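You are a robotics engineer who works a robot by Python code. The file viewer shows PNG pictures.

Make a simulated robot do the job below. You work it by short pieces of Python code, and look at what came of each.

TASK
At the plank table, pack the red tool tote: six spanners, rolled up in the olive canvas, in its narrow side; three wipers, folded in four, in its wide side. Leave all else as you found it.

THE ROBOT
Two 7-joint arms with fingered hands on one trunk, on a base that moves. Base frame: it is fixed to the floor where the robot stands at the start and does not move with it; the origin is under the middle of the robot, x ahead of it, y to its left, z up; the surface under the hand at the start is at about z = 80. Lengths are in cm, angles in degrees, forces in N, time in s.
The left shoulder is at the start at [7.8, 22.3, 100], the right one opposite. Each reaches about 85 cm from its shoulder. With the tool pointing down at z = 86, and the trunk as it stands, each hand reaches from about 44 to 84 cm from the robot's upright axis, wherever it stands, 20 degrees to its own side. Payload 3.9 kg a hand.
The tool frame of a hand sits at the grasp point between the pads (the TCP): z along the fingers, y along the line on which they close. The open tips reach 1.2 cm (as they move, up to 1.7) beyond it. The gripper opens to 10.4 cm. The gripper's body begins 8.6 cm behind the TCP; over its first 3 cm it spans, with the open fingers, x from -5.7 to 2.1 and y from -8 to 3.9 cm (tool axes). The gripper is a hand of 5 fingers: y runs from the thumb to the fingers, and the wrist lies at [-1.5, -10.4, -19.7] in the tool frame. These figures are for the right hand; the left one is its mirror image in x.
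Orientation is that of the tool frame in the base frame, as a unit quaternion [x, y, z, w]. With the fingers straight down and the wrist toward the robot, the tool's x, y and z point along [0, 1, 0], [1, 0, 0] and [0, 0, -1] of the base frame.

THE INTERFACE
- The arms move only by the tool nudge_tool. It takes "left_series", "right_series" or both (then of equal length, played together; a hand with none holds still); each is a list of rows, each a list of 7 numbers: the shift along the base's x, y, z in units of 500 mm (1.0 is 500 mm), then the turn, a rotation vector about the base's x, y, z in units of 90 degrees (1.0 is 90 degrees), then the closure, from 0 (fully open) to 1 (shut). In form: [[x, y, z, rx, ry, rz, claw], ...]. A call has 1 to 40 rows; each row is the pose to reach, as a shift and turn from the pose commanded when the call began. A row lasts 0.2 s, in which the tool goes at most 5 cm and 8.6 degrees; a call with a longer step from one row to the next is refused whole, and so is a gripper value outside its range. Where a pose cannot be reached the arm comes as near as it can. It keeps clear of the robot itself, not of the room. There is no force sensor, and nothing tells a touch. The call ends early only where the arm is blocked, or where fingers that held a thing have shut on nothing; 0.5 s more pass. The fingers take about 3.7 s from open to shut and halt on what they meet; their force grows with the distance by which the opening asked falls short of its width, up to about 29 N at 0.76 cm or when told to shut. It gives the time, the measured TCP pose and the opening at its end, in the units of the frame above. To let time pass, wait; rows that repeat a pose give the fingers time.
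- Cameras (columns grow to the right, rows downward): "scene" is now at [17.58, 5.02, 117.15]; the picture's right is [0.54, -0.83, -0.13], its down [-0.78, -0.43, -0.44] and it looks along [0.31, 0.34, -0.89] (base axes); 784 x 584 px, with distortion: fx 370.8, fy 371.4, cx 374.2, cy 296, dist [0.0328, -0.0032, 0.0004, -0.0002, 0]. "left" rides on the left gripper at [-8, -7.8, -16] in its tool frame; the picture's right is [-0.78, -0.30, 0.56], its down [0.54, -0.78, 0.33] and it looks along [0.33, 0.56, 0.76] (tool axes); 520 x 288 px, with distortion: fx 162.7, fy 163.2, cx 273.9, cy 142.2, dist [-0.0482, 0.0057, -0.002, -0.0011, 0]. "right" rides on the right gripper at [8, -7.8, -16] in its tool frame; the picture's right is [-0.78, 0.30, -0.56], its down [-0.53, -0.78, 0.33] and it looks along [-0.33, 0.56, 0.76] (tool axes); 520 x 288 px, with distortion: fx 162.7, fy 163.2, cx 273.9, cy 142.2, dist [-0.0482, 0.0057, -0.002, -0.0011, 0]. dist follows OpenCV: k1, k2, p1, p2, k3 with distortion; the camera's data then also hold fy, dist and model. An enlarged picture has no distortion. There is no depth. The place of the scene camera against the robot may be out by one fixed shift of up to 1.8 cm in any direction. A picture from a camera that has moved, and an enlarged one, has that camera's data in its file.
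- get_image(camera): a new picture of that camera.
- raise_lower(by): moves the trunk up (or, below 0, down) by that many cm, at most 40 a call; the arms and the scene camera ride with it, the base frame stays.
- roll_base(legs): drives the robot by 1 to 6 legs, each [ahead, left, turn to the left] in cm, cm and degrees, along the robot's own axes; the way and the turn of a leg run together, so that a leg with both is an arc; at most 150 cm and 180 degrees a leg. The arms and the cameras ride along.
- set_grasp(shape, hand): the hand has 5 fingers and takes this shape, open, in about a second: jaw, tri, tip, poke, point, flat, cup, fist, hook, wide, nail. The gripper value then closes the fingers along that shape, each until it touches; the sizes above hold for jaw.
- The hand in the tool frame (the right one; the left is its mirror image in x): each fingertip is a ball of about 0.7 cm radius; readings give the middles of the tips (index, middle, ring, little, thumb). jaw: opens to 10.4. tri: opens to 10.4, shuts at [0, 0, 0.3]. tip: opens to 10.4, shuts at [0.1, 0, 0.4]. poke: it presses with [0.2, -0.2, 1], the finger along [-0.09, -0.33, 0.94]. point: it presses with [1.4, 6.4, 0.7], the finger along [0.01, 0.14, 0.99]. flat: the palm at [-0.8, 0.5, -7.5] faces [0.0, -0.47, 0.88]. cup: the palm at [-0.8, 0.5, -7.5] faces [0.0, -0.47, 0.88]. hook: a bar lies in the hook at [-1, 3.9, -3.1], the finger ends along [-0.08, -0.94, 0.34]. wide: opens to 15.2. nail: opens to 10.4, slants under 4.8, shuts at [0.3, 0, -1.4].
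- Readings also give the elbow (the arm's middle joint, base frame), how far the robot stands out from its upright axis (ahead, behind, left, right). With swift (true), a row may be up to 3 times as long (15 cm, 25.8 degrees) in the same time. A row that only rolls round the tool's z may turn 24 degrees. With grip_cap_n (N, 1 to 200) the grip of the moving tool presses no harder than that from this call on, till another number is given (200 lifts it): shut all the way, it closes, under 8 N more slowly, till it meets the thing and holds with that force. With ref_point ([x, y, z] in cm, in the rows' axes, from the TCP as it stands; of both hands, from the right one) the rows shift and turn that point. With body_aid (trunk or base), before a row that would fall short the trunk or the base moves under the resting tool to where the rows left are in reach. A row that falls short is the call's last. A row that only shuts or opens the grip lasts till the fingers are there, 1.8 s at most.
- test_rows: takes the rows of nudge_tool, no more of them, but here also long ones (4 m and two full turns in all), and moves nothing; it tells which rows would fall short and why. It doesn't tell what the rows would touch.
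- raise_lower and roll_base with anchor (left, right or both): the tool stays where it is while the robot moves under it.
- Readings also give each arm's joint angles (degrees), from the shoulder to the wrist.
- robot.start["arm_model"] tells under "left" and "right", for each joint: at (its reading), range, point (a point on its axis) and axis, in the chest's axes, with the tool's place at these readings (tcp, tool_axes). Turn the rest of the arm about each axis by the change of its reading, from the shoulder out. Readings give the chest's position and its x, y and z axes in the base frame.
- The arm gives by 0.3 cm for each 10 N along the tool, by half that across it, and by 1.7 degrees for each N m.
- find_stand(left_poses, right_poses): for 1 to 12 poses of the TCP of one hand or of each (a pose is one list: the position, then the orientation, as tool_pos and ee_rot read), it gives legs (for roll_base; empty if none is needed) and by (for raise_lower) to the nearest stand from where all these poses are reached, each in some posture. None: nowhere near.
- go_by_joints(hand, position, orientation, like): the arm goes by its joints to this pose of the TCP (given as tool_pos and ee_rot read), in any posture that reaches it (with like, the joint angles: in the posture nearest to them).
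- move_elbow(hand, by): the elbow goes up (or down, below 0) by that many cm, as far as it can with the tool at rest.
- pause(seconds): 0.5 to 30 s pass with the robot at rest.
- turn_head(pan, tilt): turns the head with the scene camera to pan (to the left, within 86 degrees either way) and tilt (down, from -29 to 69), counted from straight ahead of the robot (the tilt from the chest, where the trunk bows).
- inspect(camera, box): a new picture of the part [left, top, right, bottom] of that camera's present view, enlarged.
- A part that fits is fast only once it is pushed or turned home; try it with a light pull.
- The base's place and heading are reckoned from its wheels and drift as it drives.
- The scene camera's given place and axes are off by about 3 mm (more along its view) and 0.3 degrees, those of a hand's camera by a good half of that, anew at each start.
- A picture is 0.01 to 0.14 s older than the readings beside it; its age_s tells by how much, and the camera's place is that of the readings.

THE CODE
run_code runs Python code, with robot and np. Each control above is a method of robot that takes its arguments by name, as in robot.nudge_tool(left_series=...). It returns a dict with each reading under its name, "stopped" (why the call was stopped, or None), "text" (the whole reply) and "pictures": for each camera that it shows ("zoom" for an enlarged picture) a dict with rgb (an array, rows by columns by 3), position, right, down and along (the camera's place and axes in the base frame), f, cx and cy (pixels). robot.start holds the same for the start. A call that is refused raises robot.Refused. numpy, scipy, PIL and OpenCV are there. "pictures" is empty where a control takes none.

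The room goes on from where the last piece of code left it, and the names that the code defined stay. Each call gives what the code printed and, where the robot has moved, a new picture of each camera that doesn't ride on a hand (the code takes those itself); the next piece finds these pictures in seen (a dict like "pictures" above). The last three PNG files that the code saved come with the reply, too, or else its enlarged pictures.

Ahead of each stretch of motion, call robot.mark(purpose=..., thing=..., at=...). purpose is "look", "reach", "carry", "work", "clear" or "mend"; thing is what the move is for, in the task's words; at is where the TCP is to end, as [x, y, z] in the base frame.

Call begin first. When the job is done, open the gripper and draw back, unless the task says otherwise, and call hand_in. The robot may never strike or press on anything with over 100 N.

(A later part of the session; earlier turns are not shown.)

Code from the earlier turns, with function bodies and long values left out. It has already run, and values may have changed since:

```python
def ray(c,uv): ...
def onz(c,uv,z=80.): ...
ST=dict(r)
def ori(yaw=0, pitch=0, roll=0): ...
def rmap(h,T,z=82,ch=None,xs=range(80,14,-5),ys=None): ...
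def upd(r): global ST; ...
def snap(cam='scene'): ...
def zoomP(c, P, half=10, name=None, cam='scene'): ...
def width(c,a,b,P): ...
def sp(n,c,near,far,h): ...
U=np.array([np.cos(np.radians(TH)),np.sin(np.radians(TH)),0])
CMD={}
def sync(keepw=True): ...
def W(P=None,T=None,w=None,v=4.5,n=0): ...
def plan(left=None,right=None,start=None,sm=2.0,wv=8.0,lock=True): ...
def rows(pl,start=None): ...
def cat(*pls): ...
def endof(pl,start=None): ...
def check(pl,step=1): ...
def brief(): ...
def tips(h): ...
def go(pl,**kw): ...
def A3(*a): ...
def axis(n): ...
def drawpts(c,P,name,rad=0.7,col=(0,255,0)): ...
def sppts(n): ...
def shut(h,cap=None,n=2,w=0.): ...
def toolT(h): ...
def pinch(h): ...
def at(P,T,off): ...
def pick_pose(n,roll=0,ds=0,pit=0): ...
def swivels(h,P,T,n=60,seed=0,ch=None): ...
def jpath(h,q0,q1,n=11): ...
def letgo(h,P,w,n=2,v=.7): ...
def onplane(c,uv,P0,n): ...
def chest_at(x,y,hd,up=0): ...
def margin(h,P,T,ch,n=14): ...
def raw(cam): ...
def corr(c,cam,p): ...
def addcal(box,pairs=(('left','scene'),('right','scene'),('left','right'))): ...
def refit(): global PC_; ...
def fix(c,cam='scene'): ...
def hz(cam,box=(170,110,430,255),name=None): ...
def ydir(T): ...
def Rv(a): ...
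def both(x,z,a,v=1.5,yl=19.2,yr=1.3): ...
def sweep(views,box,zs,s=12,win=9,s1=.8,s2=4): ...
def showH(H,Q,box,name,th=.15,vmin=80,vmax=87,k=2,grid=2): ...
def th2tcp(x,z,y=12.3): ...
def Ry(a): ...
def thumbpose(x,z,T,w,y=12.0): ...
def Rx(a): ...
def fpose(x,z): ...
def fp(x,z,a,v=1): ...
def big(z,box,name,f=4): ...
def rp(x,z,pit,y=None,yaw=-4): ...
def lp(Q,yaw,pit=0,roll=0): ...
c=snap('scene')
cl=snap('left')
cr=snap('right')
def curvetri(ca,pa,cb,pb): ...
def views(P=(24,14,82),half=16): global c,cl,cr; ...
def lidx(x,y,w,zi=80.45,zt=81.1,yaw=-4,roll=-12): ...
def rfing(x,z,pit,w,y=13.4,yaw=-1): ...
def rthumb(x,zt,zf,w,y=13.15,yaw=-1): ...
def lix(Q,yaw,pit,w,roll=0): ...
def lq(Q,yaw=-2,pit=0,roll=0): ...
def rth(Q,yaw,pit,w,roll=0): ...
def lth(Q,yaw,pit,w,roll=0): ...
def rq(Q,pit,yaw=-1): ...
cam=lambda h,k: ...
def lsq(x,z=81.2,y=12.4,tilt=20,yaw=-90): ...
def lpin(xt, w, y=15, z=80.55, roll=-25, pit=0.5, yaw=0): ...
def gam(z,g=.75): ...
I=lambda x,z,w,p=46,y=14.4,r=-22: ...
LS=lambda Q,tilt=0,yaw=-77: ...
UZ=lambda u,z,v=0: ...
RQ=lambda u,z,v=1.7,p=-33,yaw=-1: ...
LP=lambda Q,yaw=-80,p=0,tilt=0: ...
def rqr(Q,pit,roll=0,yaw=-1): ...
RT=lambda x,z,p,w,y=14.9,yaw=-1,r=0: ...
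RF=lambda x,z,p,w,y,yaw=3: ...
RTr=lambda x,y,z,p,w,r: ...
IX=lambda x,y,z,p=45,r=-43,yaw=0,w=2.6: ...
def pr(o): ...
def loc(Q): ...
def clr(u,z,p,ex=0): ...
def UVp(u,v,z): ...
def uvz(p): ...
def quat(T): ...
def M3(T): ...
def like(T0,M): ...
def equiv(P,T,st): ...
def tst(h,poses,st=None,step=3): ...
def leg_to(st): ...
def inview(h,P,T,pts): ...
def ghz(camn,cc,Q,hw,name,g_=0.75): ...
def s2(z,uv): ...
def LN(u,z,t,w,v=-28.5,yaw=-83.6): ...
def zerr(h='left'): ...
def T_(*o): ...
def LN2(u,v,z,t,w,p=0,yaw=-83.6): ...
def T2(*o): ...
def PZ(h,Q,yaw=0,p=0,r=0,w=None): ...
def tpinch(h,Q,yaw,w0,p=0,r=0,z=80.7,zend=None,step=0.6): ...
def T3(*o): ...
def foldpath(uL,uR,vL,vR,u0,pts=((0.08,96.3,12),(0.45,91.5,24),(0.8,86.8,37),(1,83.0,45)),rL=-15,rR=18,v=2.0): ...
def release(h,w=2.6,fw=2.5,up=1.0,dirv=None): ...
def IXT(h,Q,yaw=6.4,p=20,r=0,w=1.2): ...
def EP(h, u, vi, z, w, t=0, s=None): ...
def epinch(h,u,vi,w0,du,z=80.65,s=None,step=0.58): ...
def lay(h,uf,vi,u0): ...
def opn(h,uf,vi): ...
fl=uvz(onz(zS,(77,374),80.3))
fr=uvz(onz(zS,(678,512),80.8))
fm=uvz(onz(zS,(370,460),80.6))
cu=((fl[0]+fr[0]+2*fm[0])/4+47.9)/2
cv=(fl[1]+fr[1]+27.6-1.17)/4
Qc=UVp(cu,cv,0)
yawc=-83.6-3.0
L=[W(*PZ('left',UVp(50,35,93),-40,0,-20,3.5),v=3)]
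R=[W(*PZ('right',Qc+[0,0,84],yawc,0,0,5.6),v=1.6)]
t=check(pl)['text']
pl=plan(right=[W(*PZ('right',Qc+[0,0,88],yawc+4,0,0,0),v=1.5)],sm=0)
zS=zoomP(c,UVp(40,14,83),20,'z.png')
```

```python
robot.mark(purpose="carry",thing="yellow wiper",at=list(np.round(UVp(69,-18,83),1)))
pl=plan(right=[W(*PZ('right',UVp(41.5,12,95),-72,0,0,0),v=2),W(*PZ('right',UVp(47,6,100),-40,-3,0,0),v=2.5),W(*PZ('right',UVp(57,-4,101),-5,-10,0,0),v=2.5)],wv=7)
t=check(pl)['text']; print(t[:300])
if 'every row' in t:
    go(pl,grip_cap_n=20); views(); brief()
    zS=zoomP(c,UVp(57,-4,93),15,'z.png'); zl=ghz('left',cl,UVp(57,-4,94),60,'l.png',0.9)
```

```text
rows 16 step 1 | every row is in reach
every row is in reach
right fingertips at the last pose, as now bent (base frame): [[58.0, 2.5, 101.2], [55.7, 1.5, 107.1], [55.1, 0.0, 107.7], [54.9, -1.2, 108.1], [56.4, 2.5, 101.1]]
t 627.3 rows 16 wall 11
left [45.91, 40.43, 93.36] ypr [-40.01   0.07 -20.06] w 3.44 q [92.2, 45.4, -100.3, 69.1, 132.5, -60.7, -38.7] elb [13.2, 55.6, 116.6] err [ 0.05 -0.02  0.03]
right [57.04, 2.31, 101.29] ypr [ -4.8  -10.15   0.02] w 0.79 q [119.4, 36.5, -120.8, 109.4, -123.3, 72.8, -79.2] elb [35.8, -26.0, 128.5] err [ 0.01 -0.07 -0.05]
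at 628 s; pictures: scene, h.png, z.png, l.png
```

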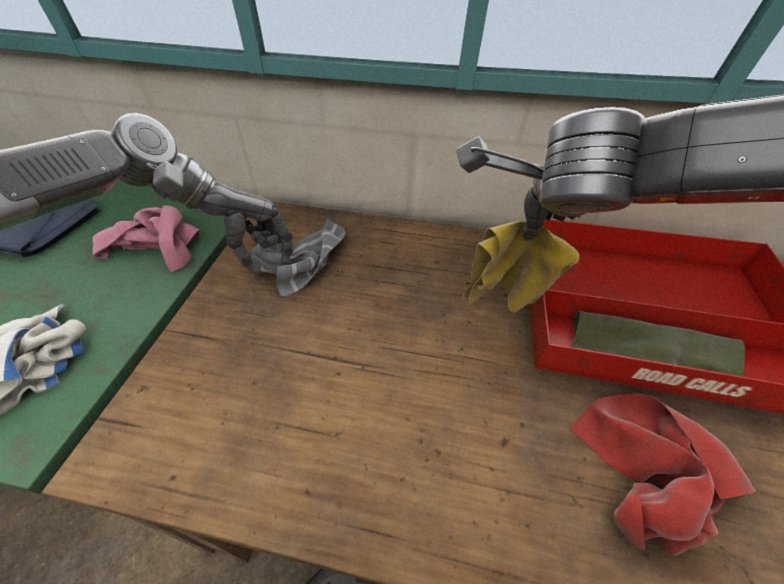

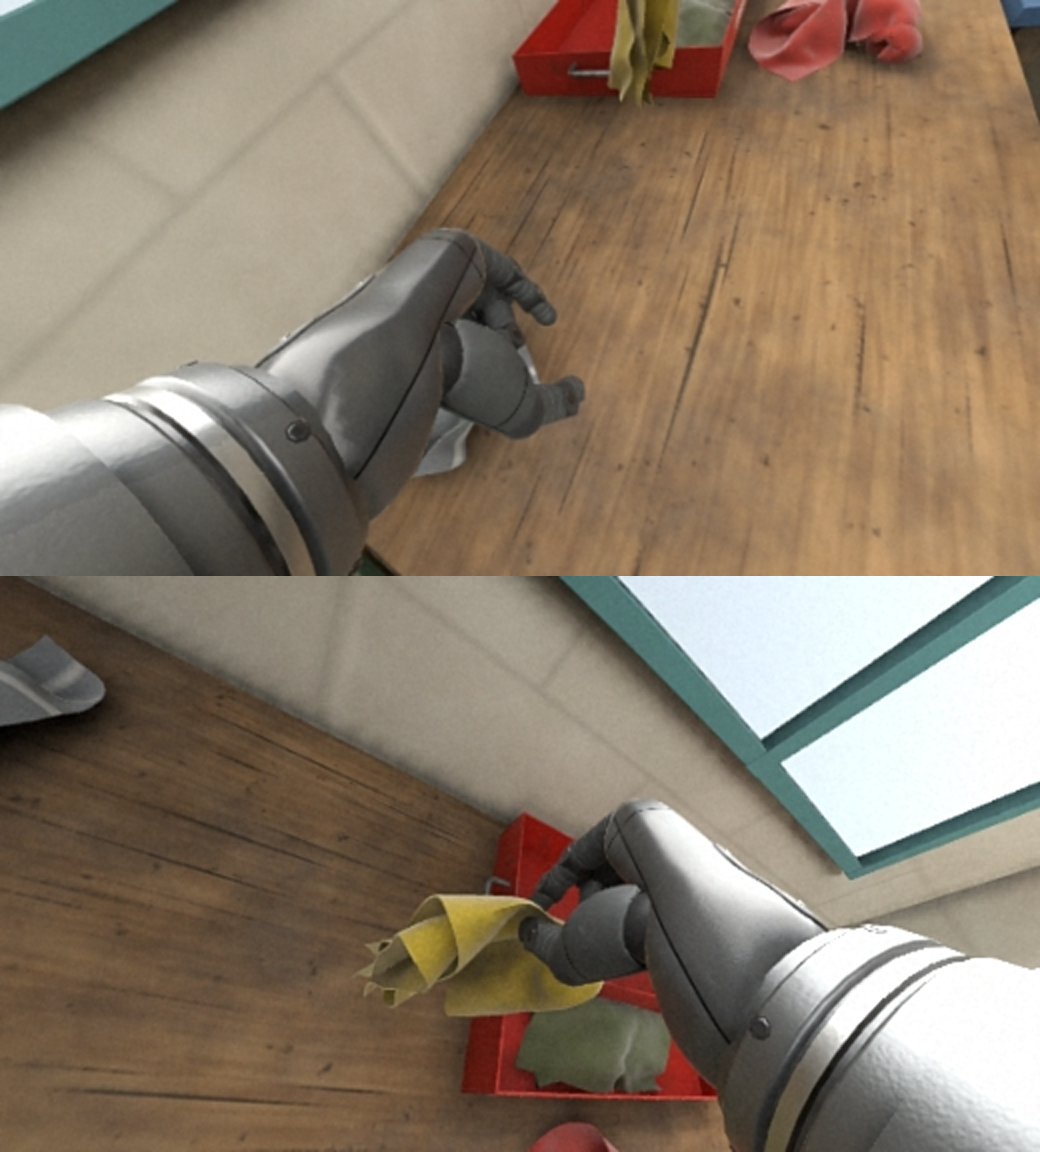

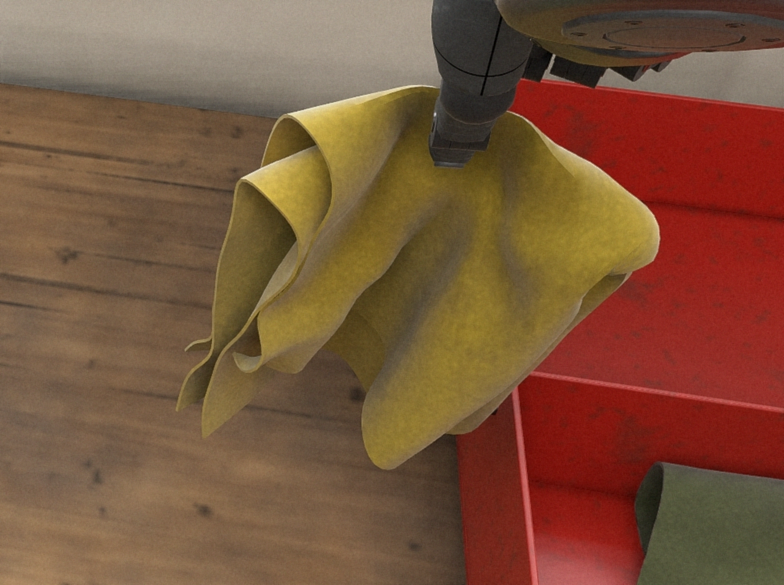

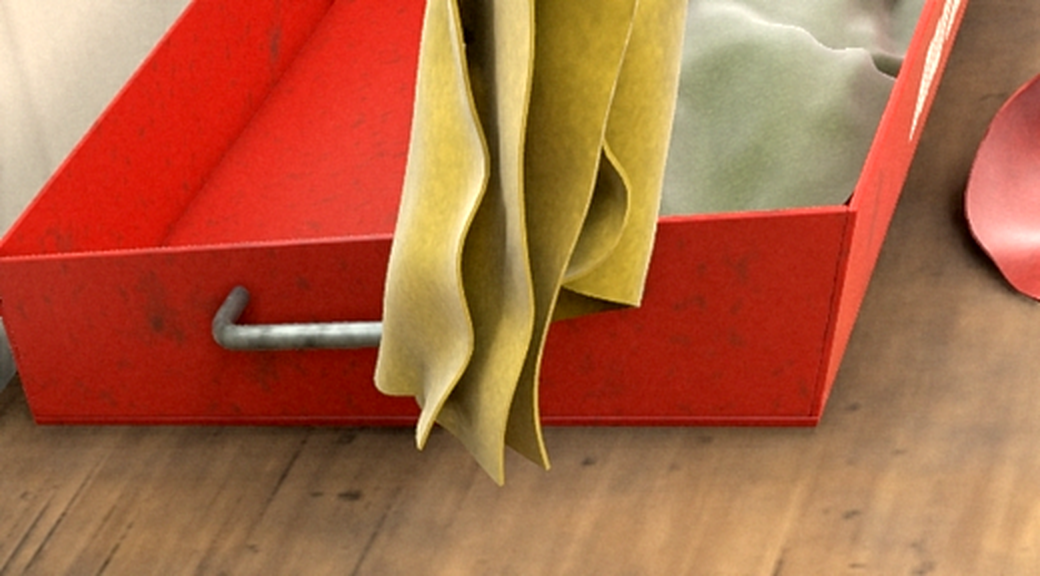

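```python
import inspect as _i, time
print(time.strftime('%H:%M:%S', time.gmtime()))
brief()
c,cl,cr=views()
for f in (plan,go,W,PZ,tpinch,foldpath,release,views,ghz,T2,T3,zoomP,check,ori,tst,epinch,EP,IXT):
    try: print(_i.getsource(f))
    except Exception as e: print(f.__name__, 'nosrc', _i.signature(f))
```

```text
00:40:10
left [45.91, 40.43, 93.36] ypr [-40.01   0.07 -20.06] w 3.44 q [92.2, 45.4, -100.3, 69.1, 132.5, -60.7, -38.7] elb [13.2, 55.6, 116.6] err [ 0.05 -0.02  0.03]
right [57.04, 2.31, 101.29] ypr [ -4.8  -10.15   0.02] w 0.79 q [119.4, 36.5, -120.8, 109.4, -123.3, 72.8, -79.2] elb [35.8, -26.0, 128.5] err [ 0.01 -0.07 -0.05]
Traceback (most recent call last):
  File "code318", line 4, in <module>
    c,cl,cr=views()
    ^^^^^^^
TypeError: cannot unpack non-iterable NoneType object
at 629 s; pictures: h.png
```

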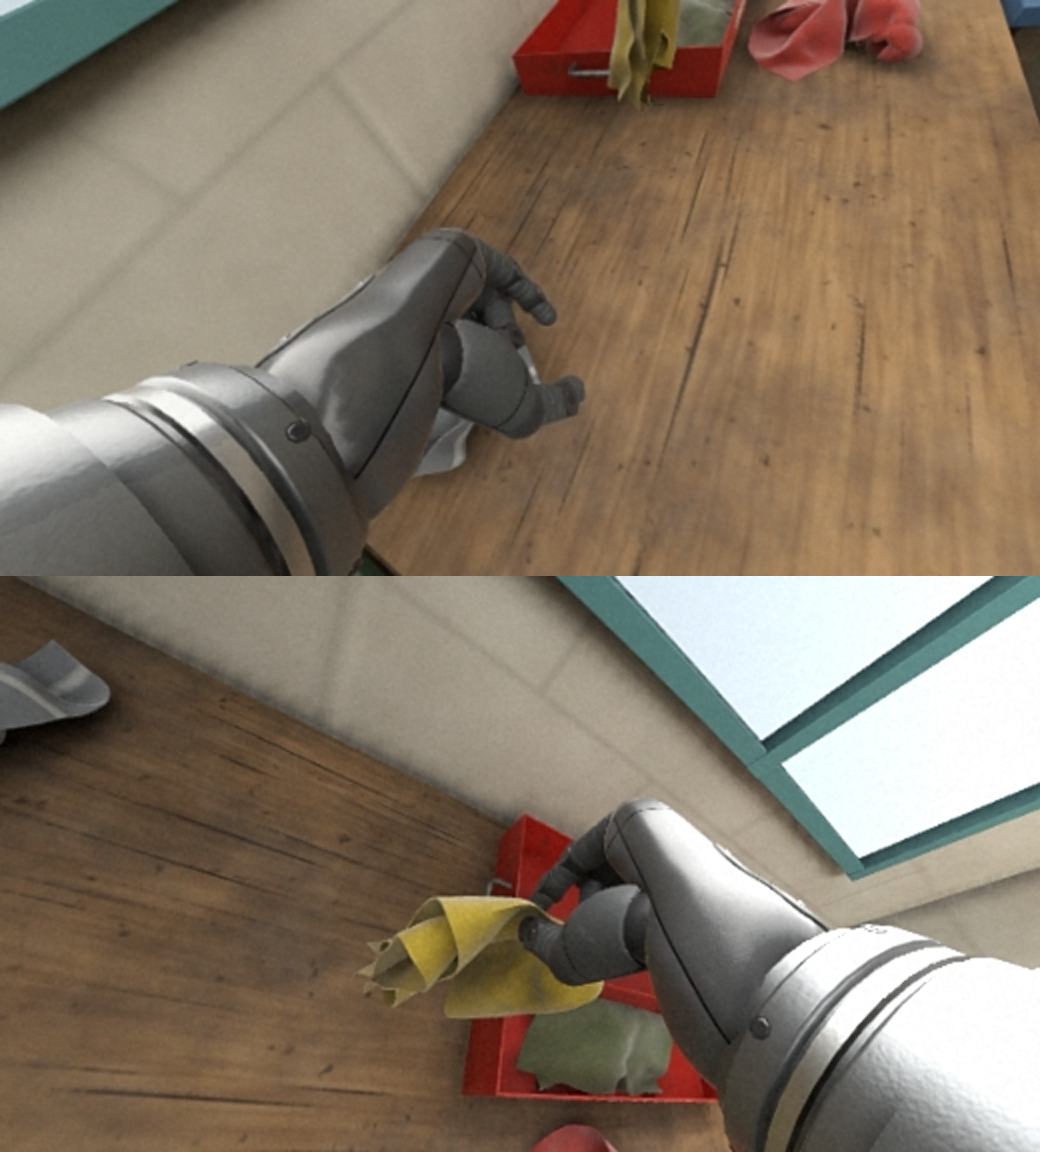

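```python
import inspect as _i
from PIL import Image
Image.fromarray(c['rgb']).resize((1176,876),Image.LANCZOS).save('s.png')
print(c.keys())
```

```text
dict_keys(['position', 'right', 'down', 'along', 'f', 'cx', 'cy', 'fy', 'dist', 'model', 'age_s', 'rgb'])
at 629 s; pictures: s.png
```

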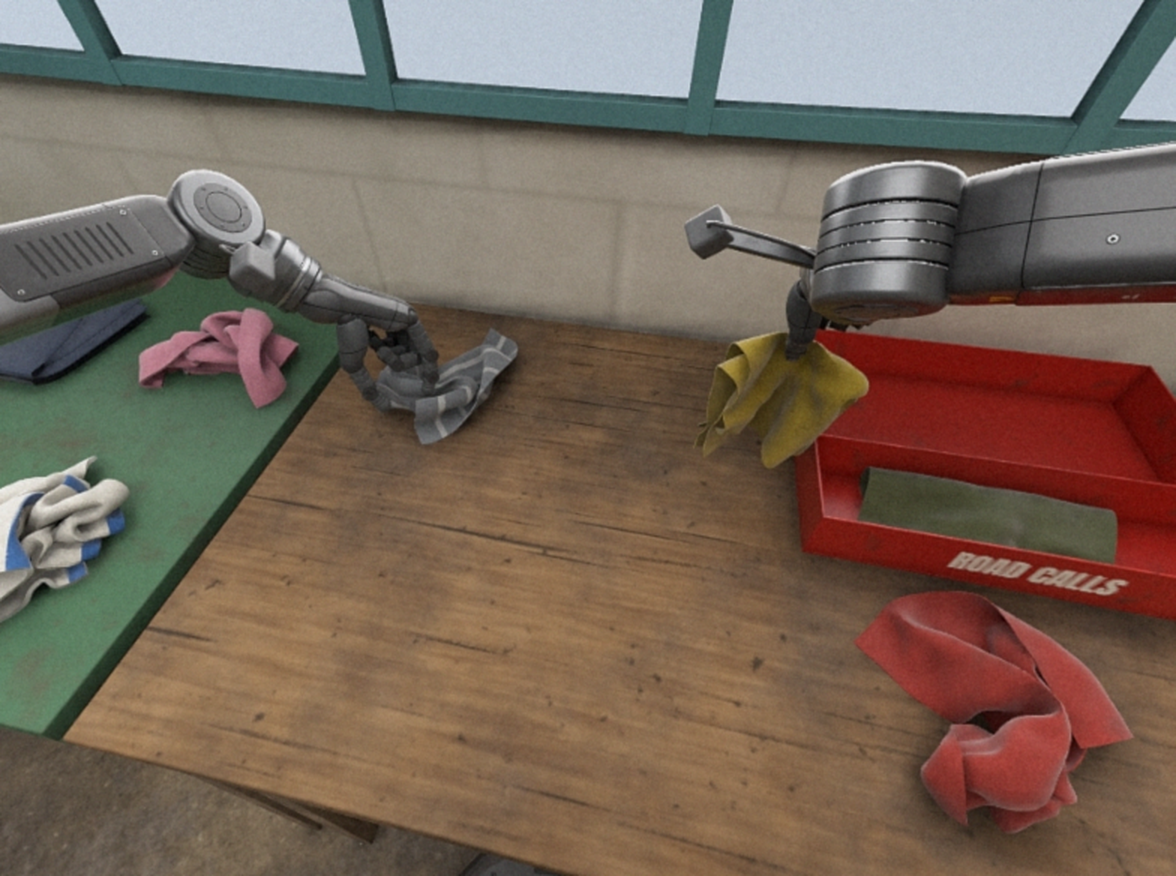

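```python
zt=zoomP(c,UVp(65,-30,85),27,'zt.png')
for n_,uv in dict(nl=(822,517),fl=(820,330),fr=(1148,366),dl=(820,435),dr=(1170,482),nr=(1170,574)).items():
    print(n_,uvz(onz(c,(uv[0]/1.5,uv[1]/1.5),86.8)))
print(zt['rgb'].shape)
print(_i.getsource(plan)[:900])
```

```text
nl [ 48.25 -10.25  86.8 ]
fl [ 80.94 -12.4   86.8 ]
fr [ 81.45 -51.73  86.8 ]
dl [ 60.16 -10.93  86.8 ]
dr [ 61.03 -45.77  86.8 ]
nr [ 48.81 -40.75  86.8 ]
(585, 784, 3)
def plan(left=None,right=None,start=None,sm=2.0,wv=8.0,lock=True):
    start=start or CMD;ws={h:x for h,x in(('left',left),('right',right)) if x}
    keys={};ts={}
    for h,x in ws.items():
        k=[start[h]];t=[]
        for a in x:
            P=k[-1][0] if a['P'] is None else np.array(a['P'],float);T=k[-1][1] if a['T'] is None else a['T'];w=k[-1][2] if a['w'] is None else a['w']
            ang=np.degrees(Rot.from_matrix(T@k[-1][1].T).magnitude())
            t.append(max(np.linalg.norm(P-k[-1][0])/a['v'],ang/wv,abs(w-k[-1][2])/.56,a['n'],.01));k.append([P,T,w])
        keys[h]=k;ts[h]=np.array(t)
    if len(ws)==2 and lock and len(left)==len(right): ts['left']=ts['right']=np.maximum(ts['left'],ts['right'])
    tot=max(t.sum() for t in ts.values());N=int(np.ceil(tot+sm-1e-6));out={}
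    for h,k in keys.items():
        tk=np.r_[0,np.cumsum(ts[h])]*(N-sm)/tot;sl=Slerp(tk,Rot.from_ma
at 629 s; pictures: zt.png
```

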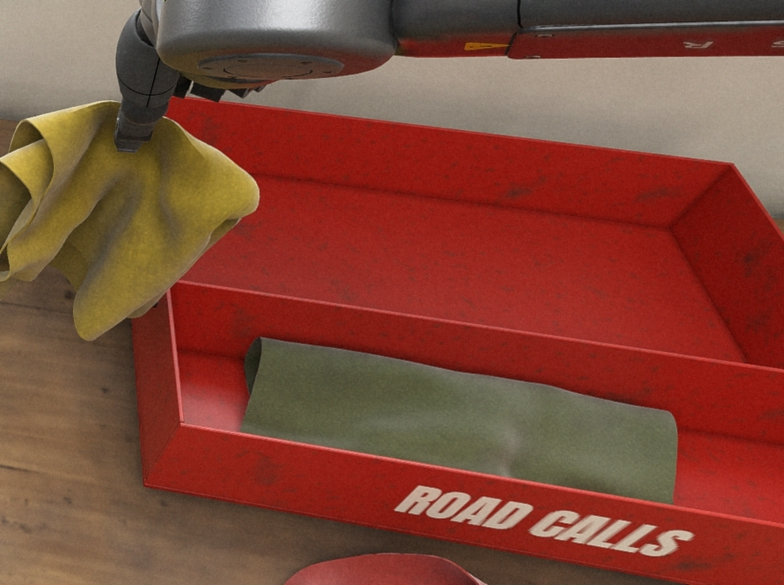

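```python
for n_,uv in dict(nl=(182,424),dl=(171,281),fl=(170,97),fr=(734,163),dr=(780,369),nr=(780,530)).items():
    print(n_,uvz(onz(zt,uv,86.8)))
for n_,uv in dict(ffr=(672,228),ffl=(260,177),fr2=(742,352)).items():
    print(n_,uvz(onz(zt,uv,80.3)))
Q=np.array(ST['right_tool_pos'])-[0,0,6]
zs=zoomP(c,Q,13,'zs.png')
zr=ghz('right',cr,Q,90,'zr.png')
zl=ghz('left',cl,Q,70,'zl.png')
```

```text
nl [ 48.41 -10.42  86.8 ]
dl [ 60.18 -10.62  86.8 ]
fl [ 80.98 -11.98  86.8 ]
fr [ 81.64 -52.18  86.8 ]
dr [ 60.65 -46.48  86.8 ]
nr [ 48.29 -41.35  86.8 ]
ffr [ 81.38 -52.13  80.3 ]
ffl [ 80.73 -21.25  80.3 ]
fr2 [ 68.52 -51.95  80.3 ]
at 629 s; pictures: zs.png, zr.png, zl.png
```

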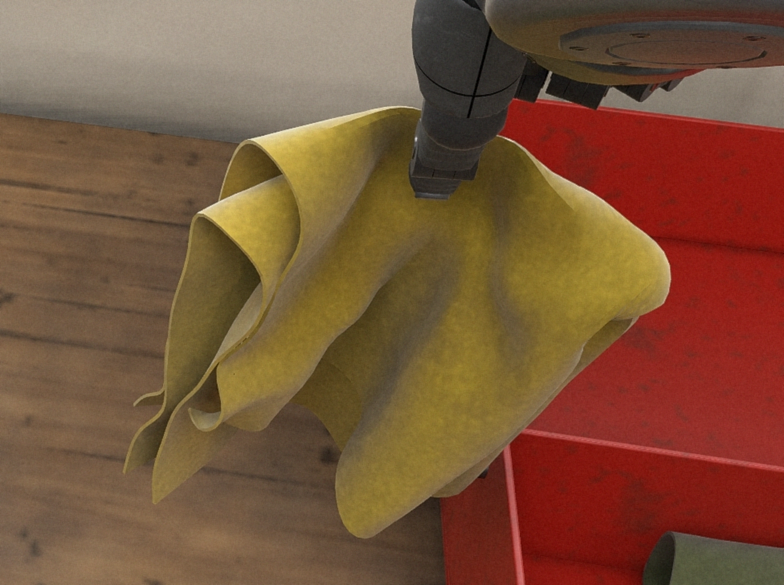

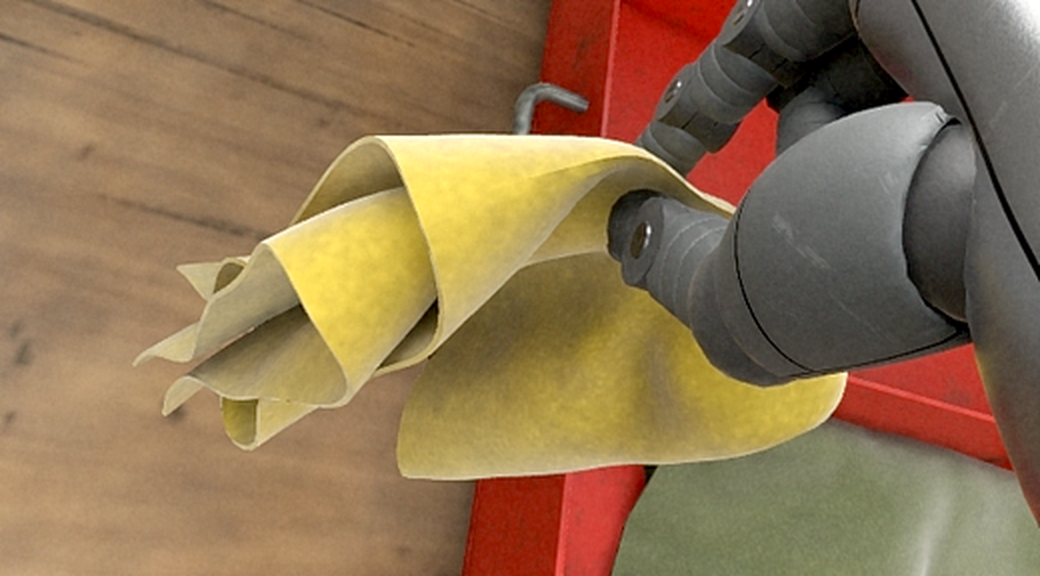

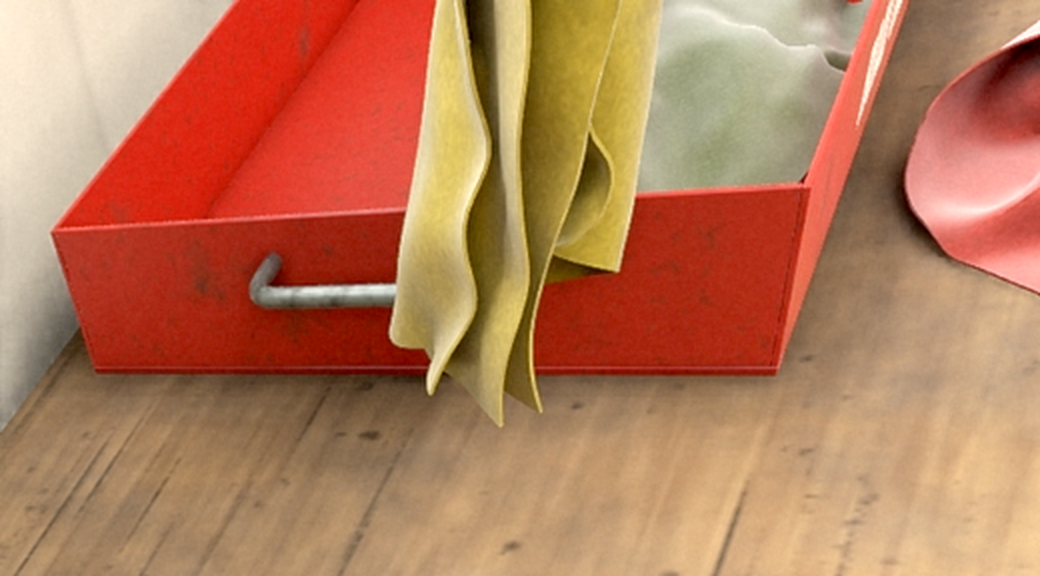

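```python
def T4(*o):
    p,e=T2(*o); return uvz(np.array(p)).tolist(),e
print('near-left', T4((zs,(156,502)),(zl,(541,412)),(zr,(165,415))))
print('far-left', T4((zs,(126,472)),(zl,(501,427)),(zr,(135,365))))
print('top far', T4((zs,(135,404)),(zl,(431,394)),(zr,(178,267))))
print('near right', T4((zs,(363,537)),(zl,(619,270)),(zr,(402,477))))
print('ridge right', T4((zs,(668,275)),(zr,(847,385))))
print('ridge left top', T4((zs,(245,142)),(zr,(378,137))))
print('ridge left bottom', T4((zs,(198,214)),(zr,(268,242))))
print(uvz(np.array(ST['right_tool_pos'])), uvz(tips('right')[0]), uvz(tips('right')[4]))
```

```text
near-left ([54.23, 1.95, 86.27], [0.04, 0.04, 0.02])
far-left ([55.26, 3.12, 86.49], [0.03, 0.05, 0.02])
top far ([57.67, 3.14, 87.62], [0.03, 0.06, 0.04])
near right ([53.54, -4.95, 87.01], [0.15, 0.03, 0.17])
ridge right ([54.72, -10.68, 99.57], [0.12, 0.12])
ridge left top ([56.16, 2.12, 101.12], [0.03, 0.03])
ridge left bottom ([54.41, 3.09, 99.52], [0.02, 0.02])
[ 56.94  -4.06 101.29] [ 57.87  -3.94 101.14] [ 56.34  -3.86 101.06]
at 629 s; pictures: none, as the robot has not moved
```

```python
sync()
def laypath(v,yaw=-2,u0=79.3):
    R=lambda u,z,p,vv=v,sp=4.5,yw=yaw:W(*PZ('right',UVp(u,vv,z),yw,p,0,0),v=sp)
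    return R
R=laypath(-44.0)
ws=[R(59,104.3,-12,-8,3.0,-4),R(72,104,-20,-34,3.6,-3),R(78,101,-24,-43.5,2.5),R(79,97,-24,sp=1.6)]
ws2=[R(77,94.6,-24,sp=1.3),R(72.5,91.3,-22,sp=1.5),R(69,88.3,-17,sp=1.5),R(66.8,86.0,-12,sp=1.2)]
CMD['right'][2]=0
plA=plan(right=ws,wv=5); t=check(plA)
plB=plan(right=ws2,start=endof(plA),wv=5); t=check(cat(plA,plB))
print(CMD['right'][2])
```

```text
rows 20 step 1 | right hand would fall short: row 17, 18, 19, 20 (row 17: joint 7 at its end (1 is at the shoulder); short by 0.6 cm and 0.0 degrees; another posture of the arm reaches the last pose; with body_aid the robot looks for a place from which the rows are in reach)
rows 34 step 1 | right hand would fall short: row 17, 18, 19, 20, 21, 22, 23 (row 17: joint 7 at its end (1 is at the shoulder); short by 0.6 cm and 0.0 degrees; another posture of the arm reaches the last pose; with body_aid the robot looks for a place from which the rows are in reach)
0
at 629 s; pictures: scene
```

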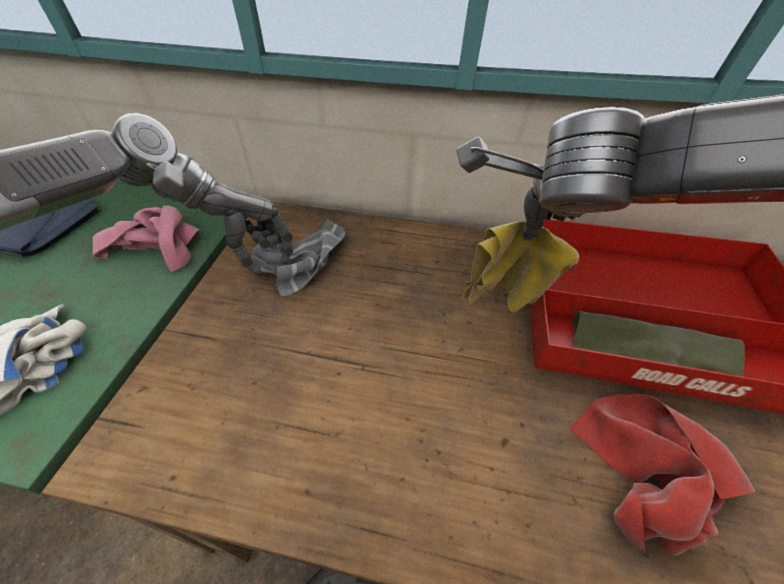

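```python
def onu(c,uv,u):
    d=ray(c,uv)[0];p=np.array(c['position'],float);U3=np.array([U[0],U[1],0]) if len(U)==2 else U
    return p+d*((u-p@U3)/(d@U3))
for uv in [(470,90),(470,70),(200,66)]:
    print([uvz(onu(c,uv,u)).tolist() for u in (84,80,76)])
def mk(v,yaw,pp,roll=0,u0=79):
    R=lambda u,z,p,vv=v,sp=4.5,yw=yaw,r=roll:W(*PZ('right',UVp(u,vv,z),yw,p,r,0),v=sp)
    ws=[R(59,104.3,-12,-8,3.0,-5,0),R(72,104,pp+4,v+10,3.6),R(u0-1,101,pp,v+0.5,2.5),R(u0,97,pp,sp=1.6)]
    ws2=[R(u0-2,94.6,pp,sp=1.3),R(72.5,91.3,max(pp,-24),sp=1.5),R(69,88.3,-17,sp=1.5),R(66.8,86.0,-12,sp=1.2)]
    a=plan(right=ws,wv=5); b=plan(right=ws2,start=endof(a),wv=5); return a,b
for yaw,pp,roll in [(-6,-24,0),(-2,-32,0),(-2,-16,0),(-2,-24,-8),(-2,-24,8),(-10,-24,0)]:
    a,b=mk(-44,yaw,pp,roll); print(yaw,pp,roll,end=' '); check(cat(a,b))
```

```text
[[84.0, 7.93, 109.55], [80.0, 7.96, 110.95], [76.0, 7.99, 112.35]]
[[84.0, 8.52, 112.65], [80.0, 8.52, 113.88], [76.0, 8.51, 115.1]]
[[84.0, 60.75, 109.81], [80.0, 57.91, 111.19], [76.0, 55.07, 112.57]]
-6 -24 0 rows 34 step 1 | every row is in reach
-2 -32 0 rows 34 step 1 | every row is in reach
-2 -16 0 rows 34 step 1 | right hand would fall short: row 16, 17, 18, 19, 20, 21, 22, 23, 24, 25 (row 16: joint 7 at its end (1 is at the shoulder); short by 2.0 cm and 1.0 degrees; another posture of the arm reaches the last pose; with body_aid the robot looks for a place from which the rows are in reach)
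-2 -24 -8 rows 34 step 1 | every row is in reach
-2 -24 8 rows 34 step 1 | right hand would fall short: row 15, 16, 17, 18, 19, 20, 21, 22, 23, 24, 25, 26, 27, 28, 29, 30, 31, 32 (row 15: joint 7 at its end (1 is at the shoulder); short by 0.7 cm and 0.0 degrees; another posture of the arm reaches the last pose; with body_aid the robot looks for a place from which the rows are in reach)
-10 -24 0 rows 34 step 1 | every row is in reach
at 629 s; pictures: scene
```

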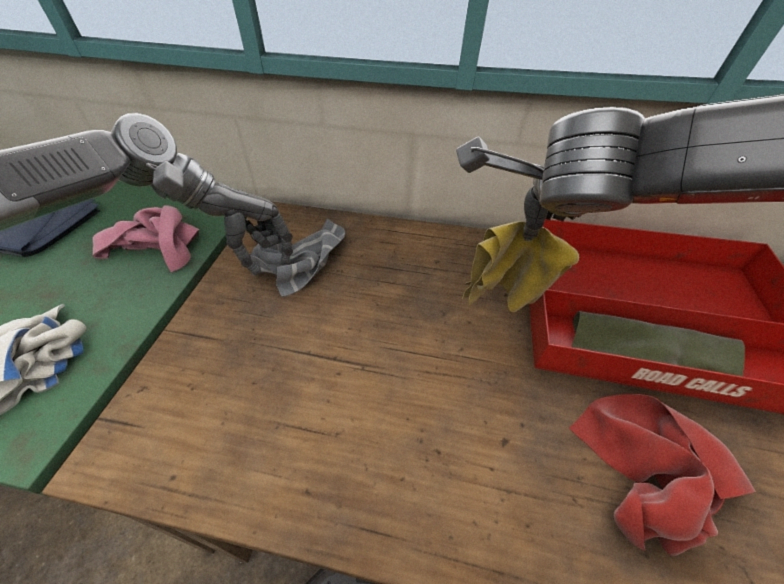

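```python
Rr=lambda u,v,z,p,yaw=-4,r=0,sp=4.5,w=0:W(*PZ('right',UVp(u,v,z),yaw,p,r,w),v=sp)
ws=[Rr(58.5,-6.5,104.4,-12,-5,sp=2.6),Rr(70,-32,104.2,-20,sp=3.4),Rr(75.3,-42.5,101,-25,sp=2.4),Rr(77,-43.8,97.3,-26,sp=1.5)]
pl=plan(right=ws,wv=5); t=check(pl)
if 'every row' in t['text']:
    robot.mark(purpose='carry',thing='yellow wiper',at=UVp(77,-43.8,97.3).tolist())
    go(pl,grip_cap_n=20); brief(); views()
    Q=np.array(ST['right_tool_pos'])-[0,0,9]
    zs=zoomP(c,Q,18,'zs.png'); zr=ghz('right',cr,Q,110,'zr.png')
```

```text
rows 20 step 1 | every row is in reach
t 633.8 rows 20 wall 25
left [45.93, 40.33, 93.39] ypr [-40.02   0.17 -20.01] w 3.44 q [92.5, 45.5, -100.3, 69.4, 132.5, -60.7, -38.4] elb [13.1, 55.6, 116.5] err [ 0.02 -0.1   0.03]
right [81.22, -34.9, 97.66] ypr [ -4.06 -26.01  -0.06] w 0.78 q [98.6, 55.0, -119.2, 46.2, -97.8, 13.9, -150.0] elb [33.4, -34.7, 118.0] err [-0.03  0.03  0.05]
at 635 s; pictures: scene, h.png, zs.png, zr.png
```

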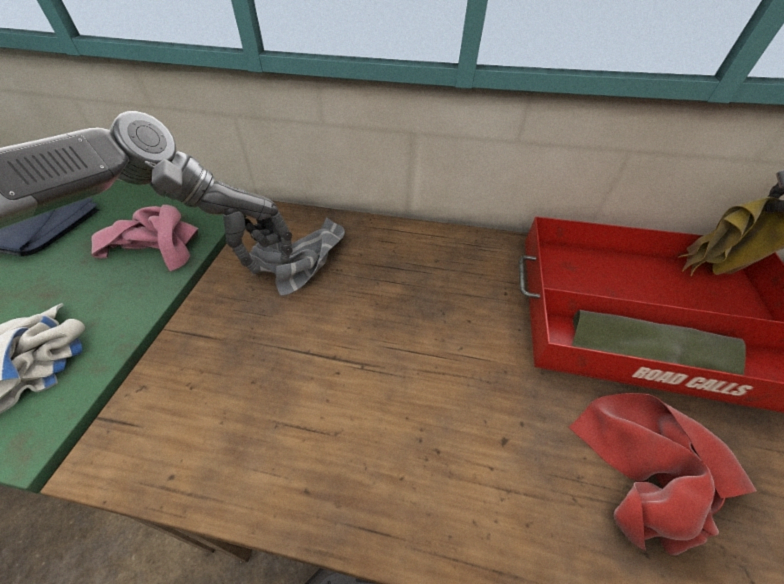

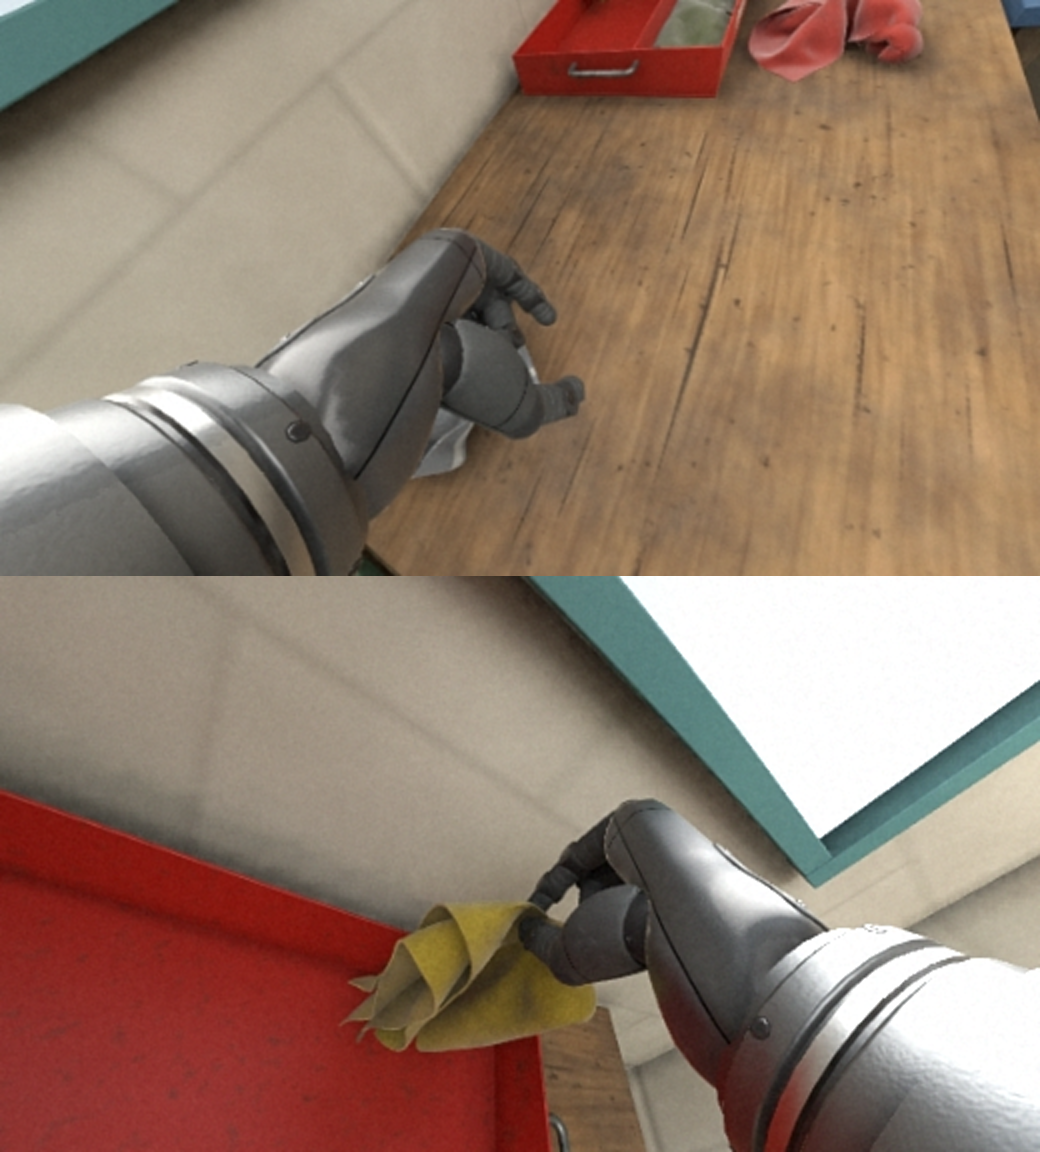

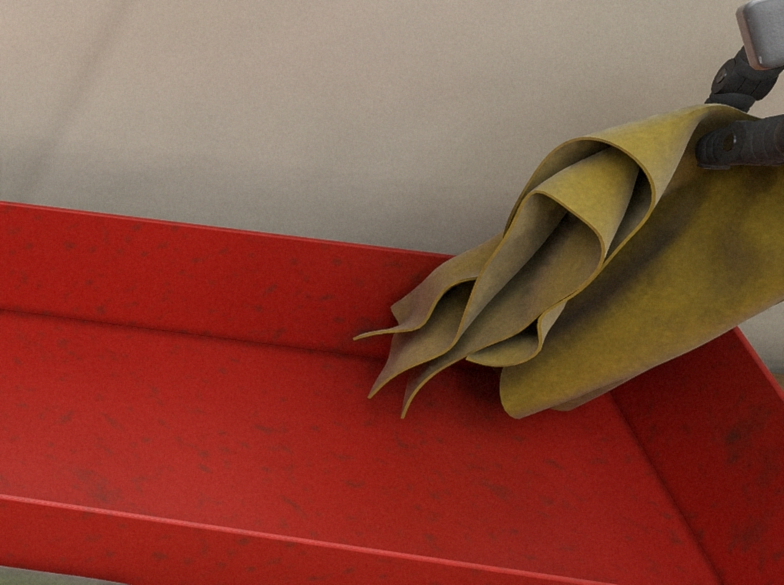

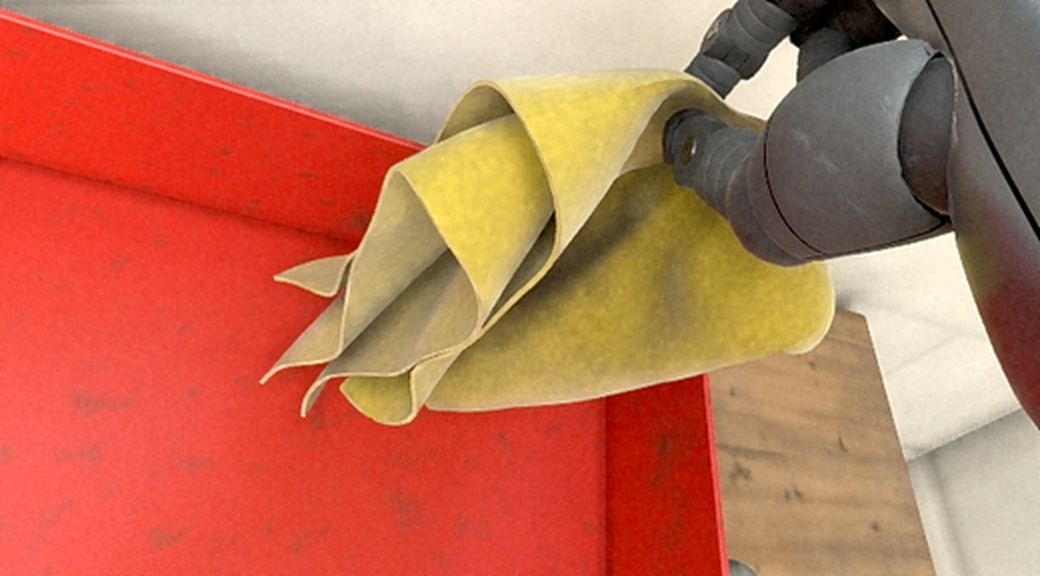

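```python
print('near-left', T4((zs,(403,417)),(zr,(304,415))))
print('far-left', T4((zs,(369,397)),(zr,(262,383))))
print('top far', T4((zs,(354,338)),(zr,(275,278))))
print('curl', T4((zs,(467,357)),(zr,(342,385))))
print('near right', T4((zs,(515,417)),(zr,(428,407))))
print('ridge left top', T4((zs,(590,138)),(zr,(490,83))))
print('ridge left bottom', T4((zs,(535,191)),(zr,(398,168))))
print('right wall floor',uvz(onz(zr,(303,225),80.3)),uvz(onz(zr,(303,280),80.3)),'rim',uvz(onz(zr,(353,200),86.8)),uvz(onz(zr,(359,280),86.8)))
print('far wall floor',uvz(onz(zr,(10,80),80.3)),uvz(onz(zr,(170,119),80.3)),'rim',uvz(onz(zr,(10,7),86.8)),uvz(onz(zr,(200,70),86.8)))
```

```text
near-left ([74.41, -39.59, 82.27], [0.14, 0.14])
far-left ([74.98, -38.05, 82.7], [0.17, 0.17])
top far ([77.32, -37.16, 84.24], [0.15, 0.15])
curl ([73.37, -39.18, 87.08], [0.09, 0.09])
near right ([74.43, -43.31, 83.38], [0.3, 0.3])
ridge left top ([74.75, -37.68, 97.82], [0.11, 0.11])
ridge left bottom ([74.01, -36.93, 95.48], [0.0, 0.0])
right wall floor [ 75.23 -51.9   80.3 ] [ 71.61 -51.92  80.3 ] rim [ 74.79 -51.95  86.8 ] [ 70.08 -51.83  86.8 ]
far wall floor [ 81.28 -29.5   80.3 ] [ 81.34 -39.59  80.3 ] rim [ 81.57 -28.3   86.8 ] [ 81.5  -39.09  86.8 ]
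at 635 s; pictures: none, as the robot has not moved
```

```python
ws=[Rr(79,-43.8,96.2,-31,sp=1.0),Rr(76,-43.8,94.3,-29,sp=1.1),Rr(72.5,-43.8,91.8,-25,-3,sp=1.3),Rr(69.4,-43.8,89,-19,-2,sp=1.3),Rr(67.3,-43.8,86.8,-14,-2,sp=1.1)]
pl=plan(right=ws,wv=4); t=check(pl)
if 'every row' in t['text']:
    robot.mark(purpose='carry',thing='yellow wiper',at=UVp(67.3,-43.8,86.8).tolist())
    go(pl); brief(); views()
    Q=UVp(72,-43,83)
    zs=zoomP(c,Q,18,'zs.png'); zr=ghz('right',cr,Q,110,'zr.png')
```

```text
rows 17 step 1 | every row is in reach
t 639.1 rows 17 wall 19
left [45.94, 40.3, 93.4] ypr [-40.02   0.17 -20.01] w 3.44 q [92.2, 45.3, -100.3, 69.0, 132.6, -60.7, -38.8] elb [13.2, 55.5, 116.6] err [ 0.03 -0.13  0.04]
right [71.6, -35.96, 87.12] ypr [ -2.18 -13.82  -0.23] w 0.78 q [93.2, 66.5, -118.9, 64.0, -109.2, 17.5, -141.2] elb [29.0, -39.5, 116.3] err [-0.08  0.06 -0.02]
at 639 s; pictures: scene, h.png, zs.png, zr.png
```

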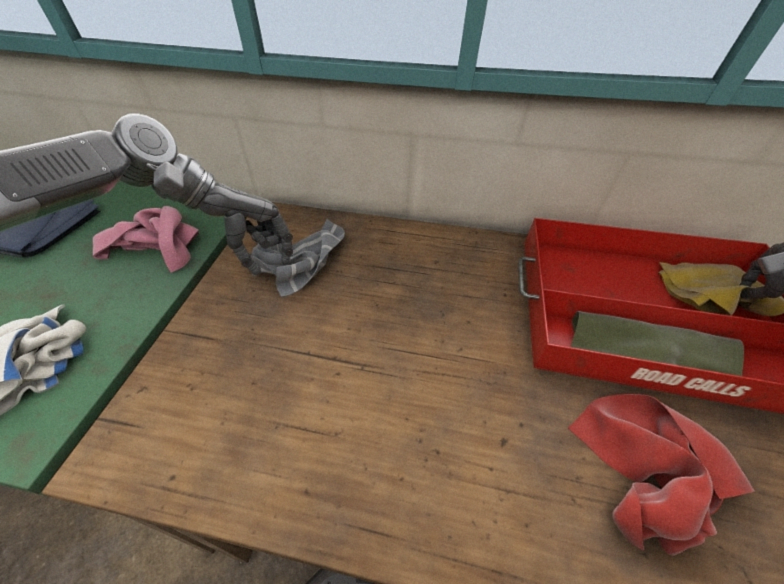

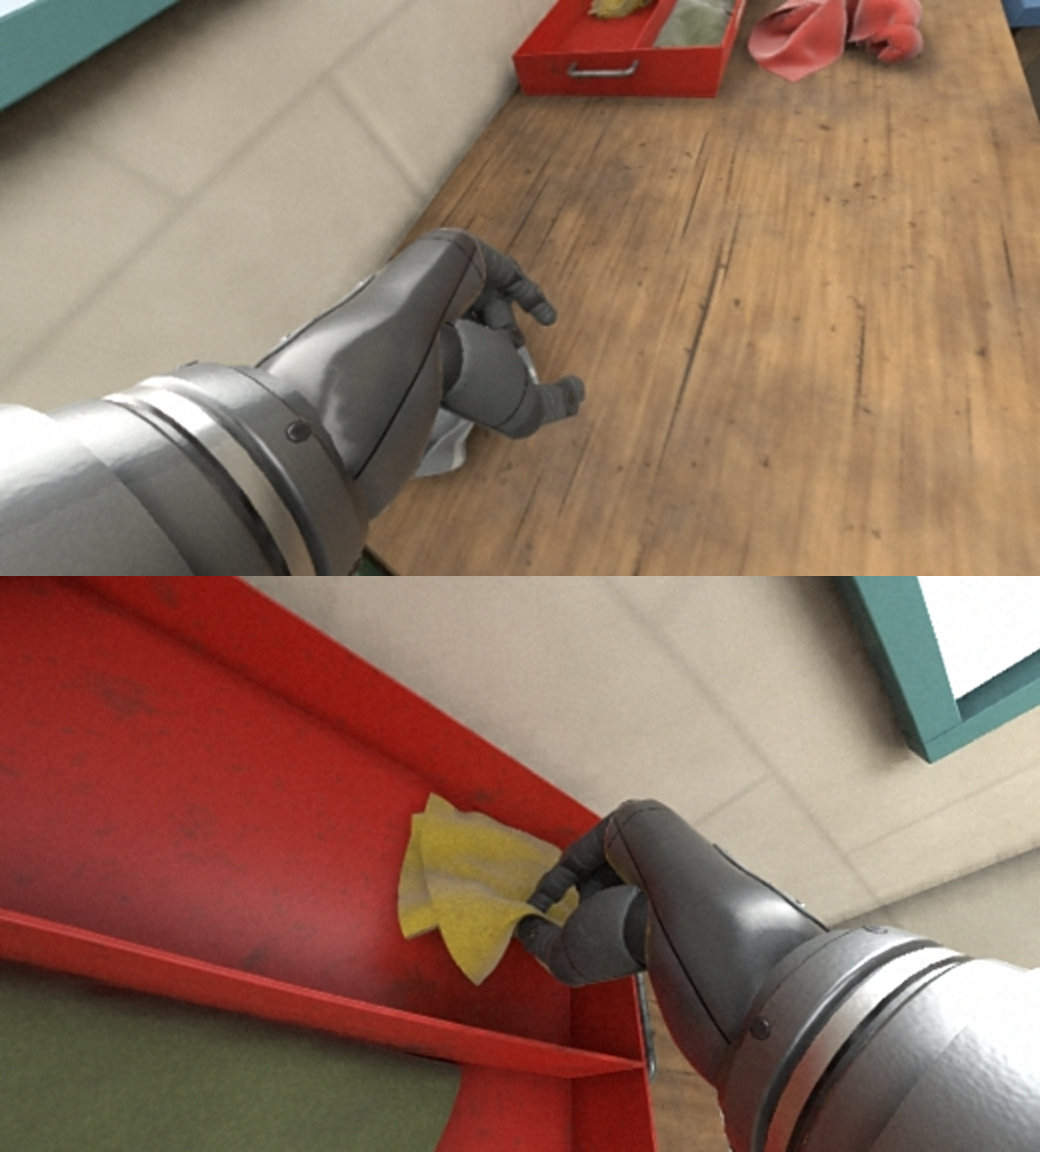

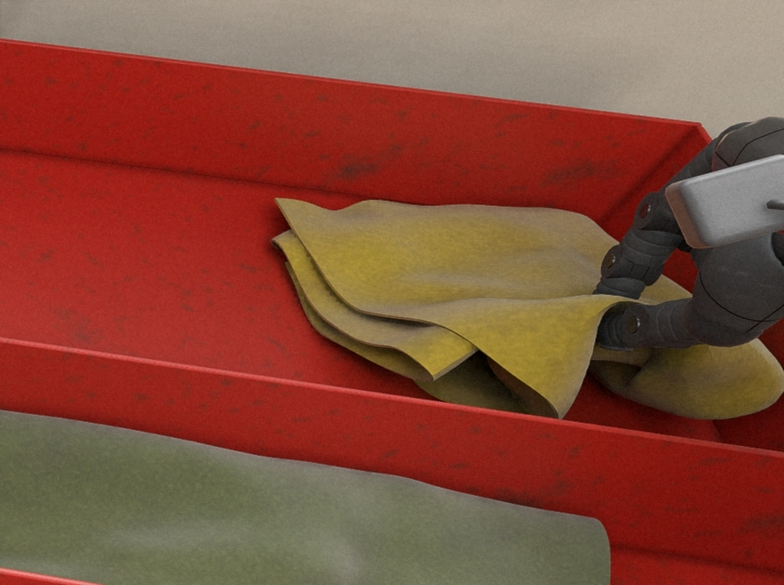

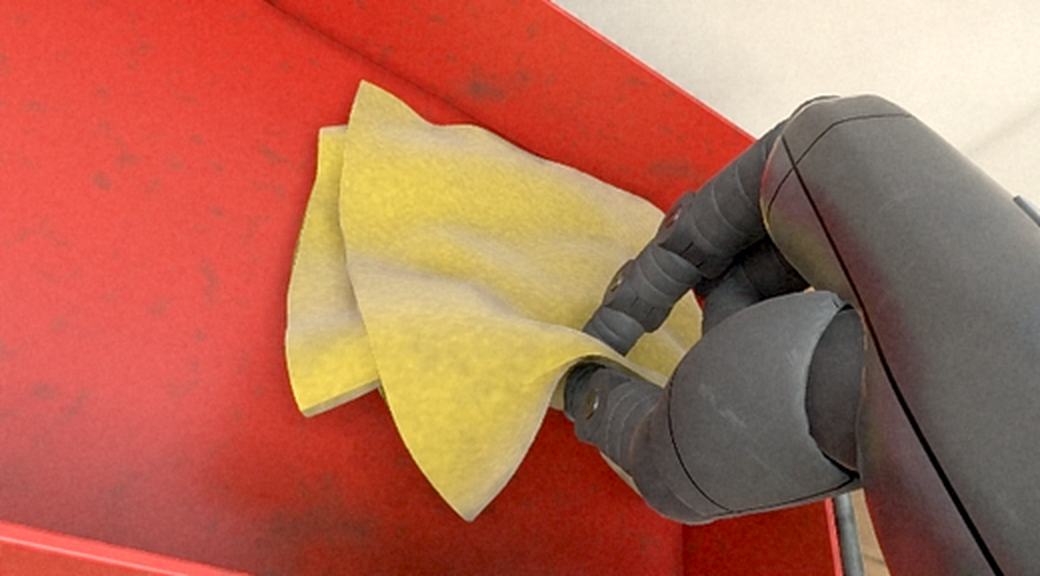

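```python
print('top corner', T4((zs,(275,198)),(zr,(363,81))))
print('2nd corner', T4((zs,(272,241)),(zr,(321,129))))
print('inner fold', T4((zs,(434,379)),(zr,(304,416))))
print('outer fold', T4((zs,(558,417)),(zr,(470,520))))
print(uvz(tips('right')[0]), uvz(tips('right')[4]))
print('divider top',uvz(onz(cr,(100,215),86.8)),uvz(onz(cr,(320,243),86.8)))
```

```text
top corner ([78.51, -35.87, 81.6], [0.02, 0.02])
2nd corner ([75.86, -35.34, 81.11], [0.05, 0.05])
inner fold ([64.81, -37.45, 84.03], [0.04, 0.04])
outer fold ([63.73, -41.96, 83.89], [0.06, 0.06])
[ 68.08 -43.56  87.03] [ 66.55 -43.55  86.85]
divider top [ 59.4 -31.8  86.8] [ 60.72 -51.85  86.8 ]
at 639 s; pictures: none, as the robot has not moved
```

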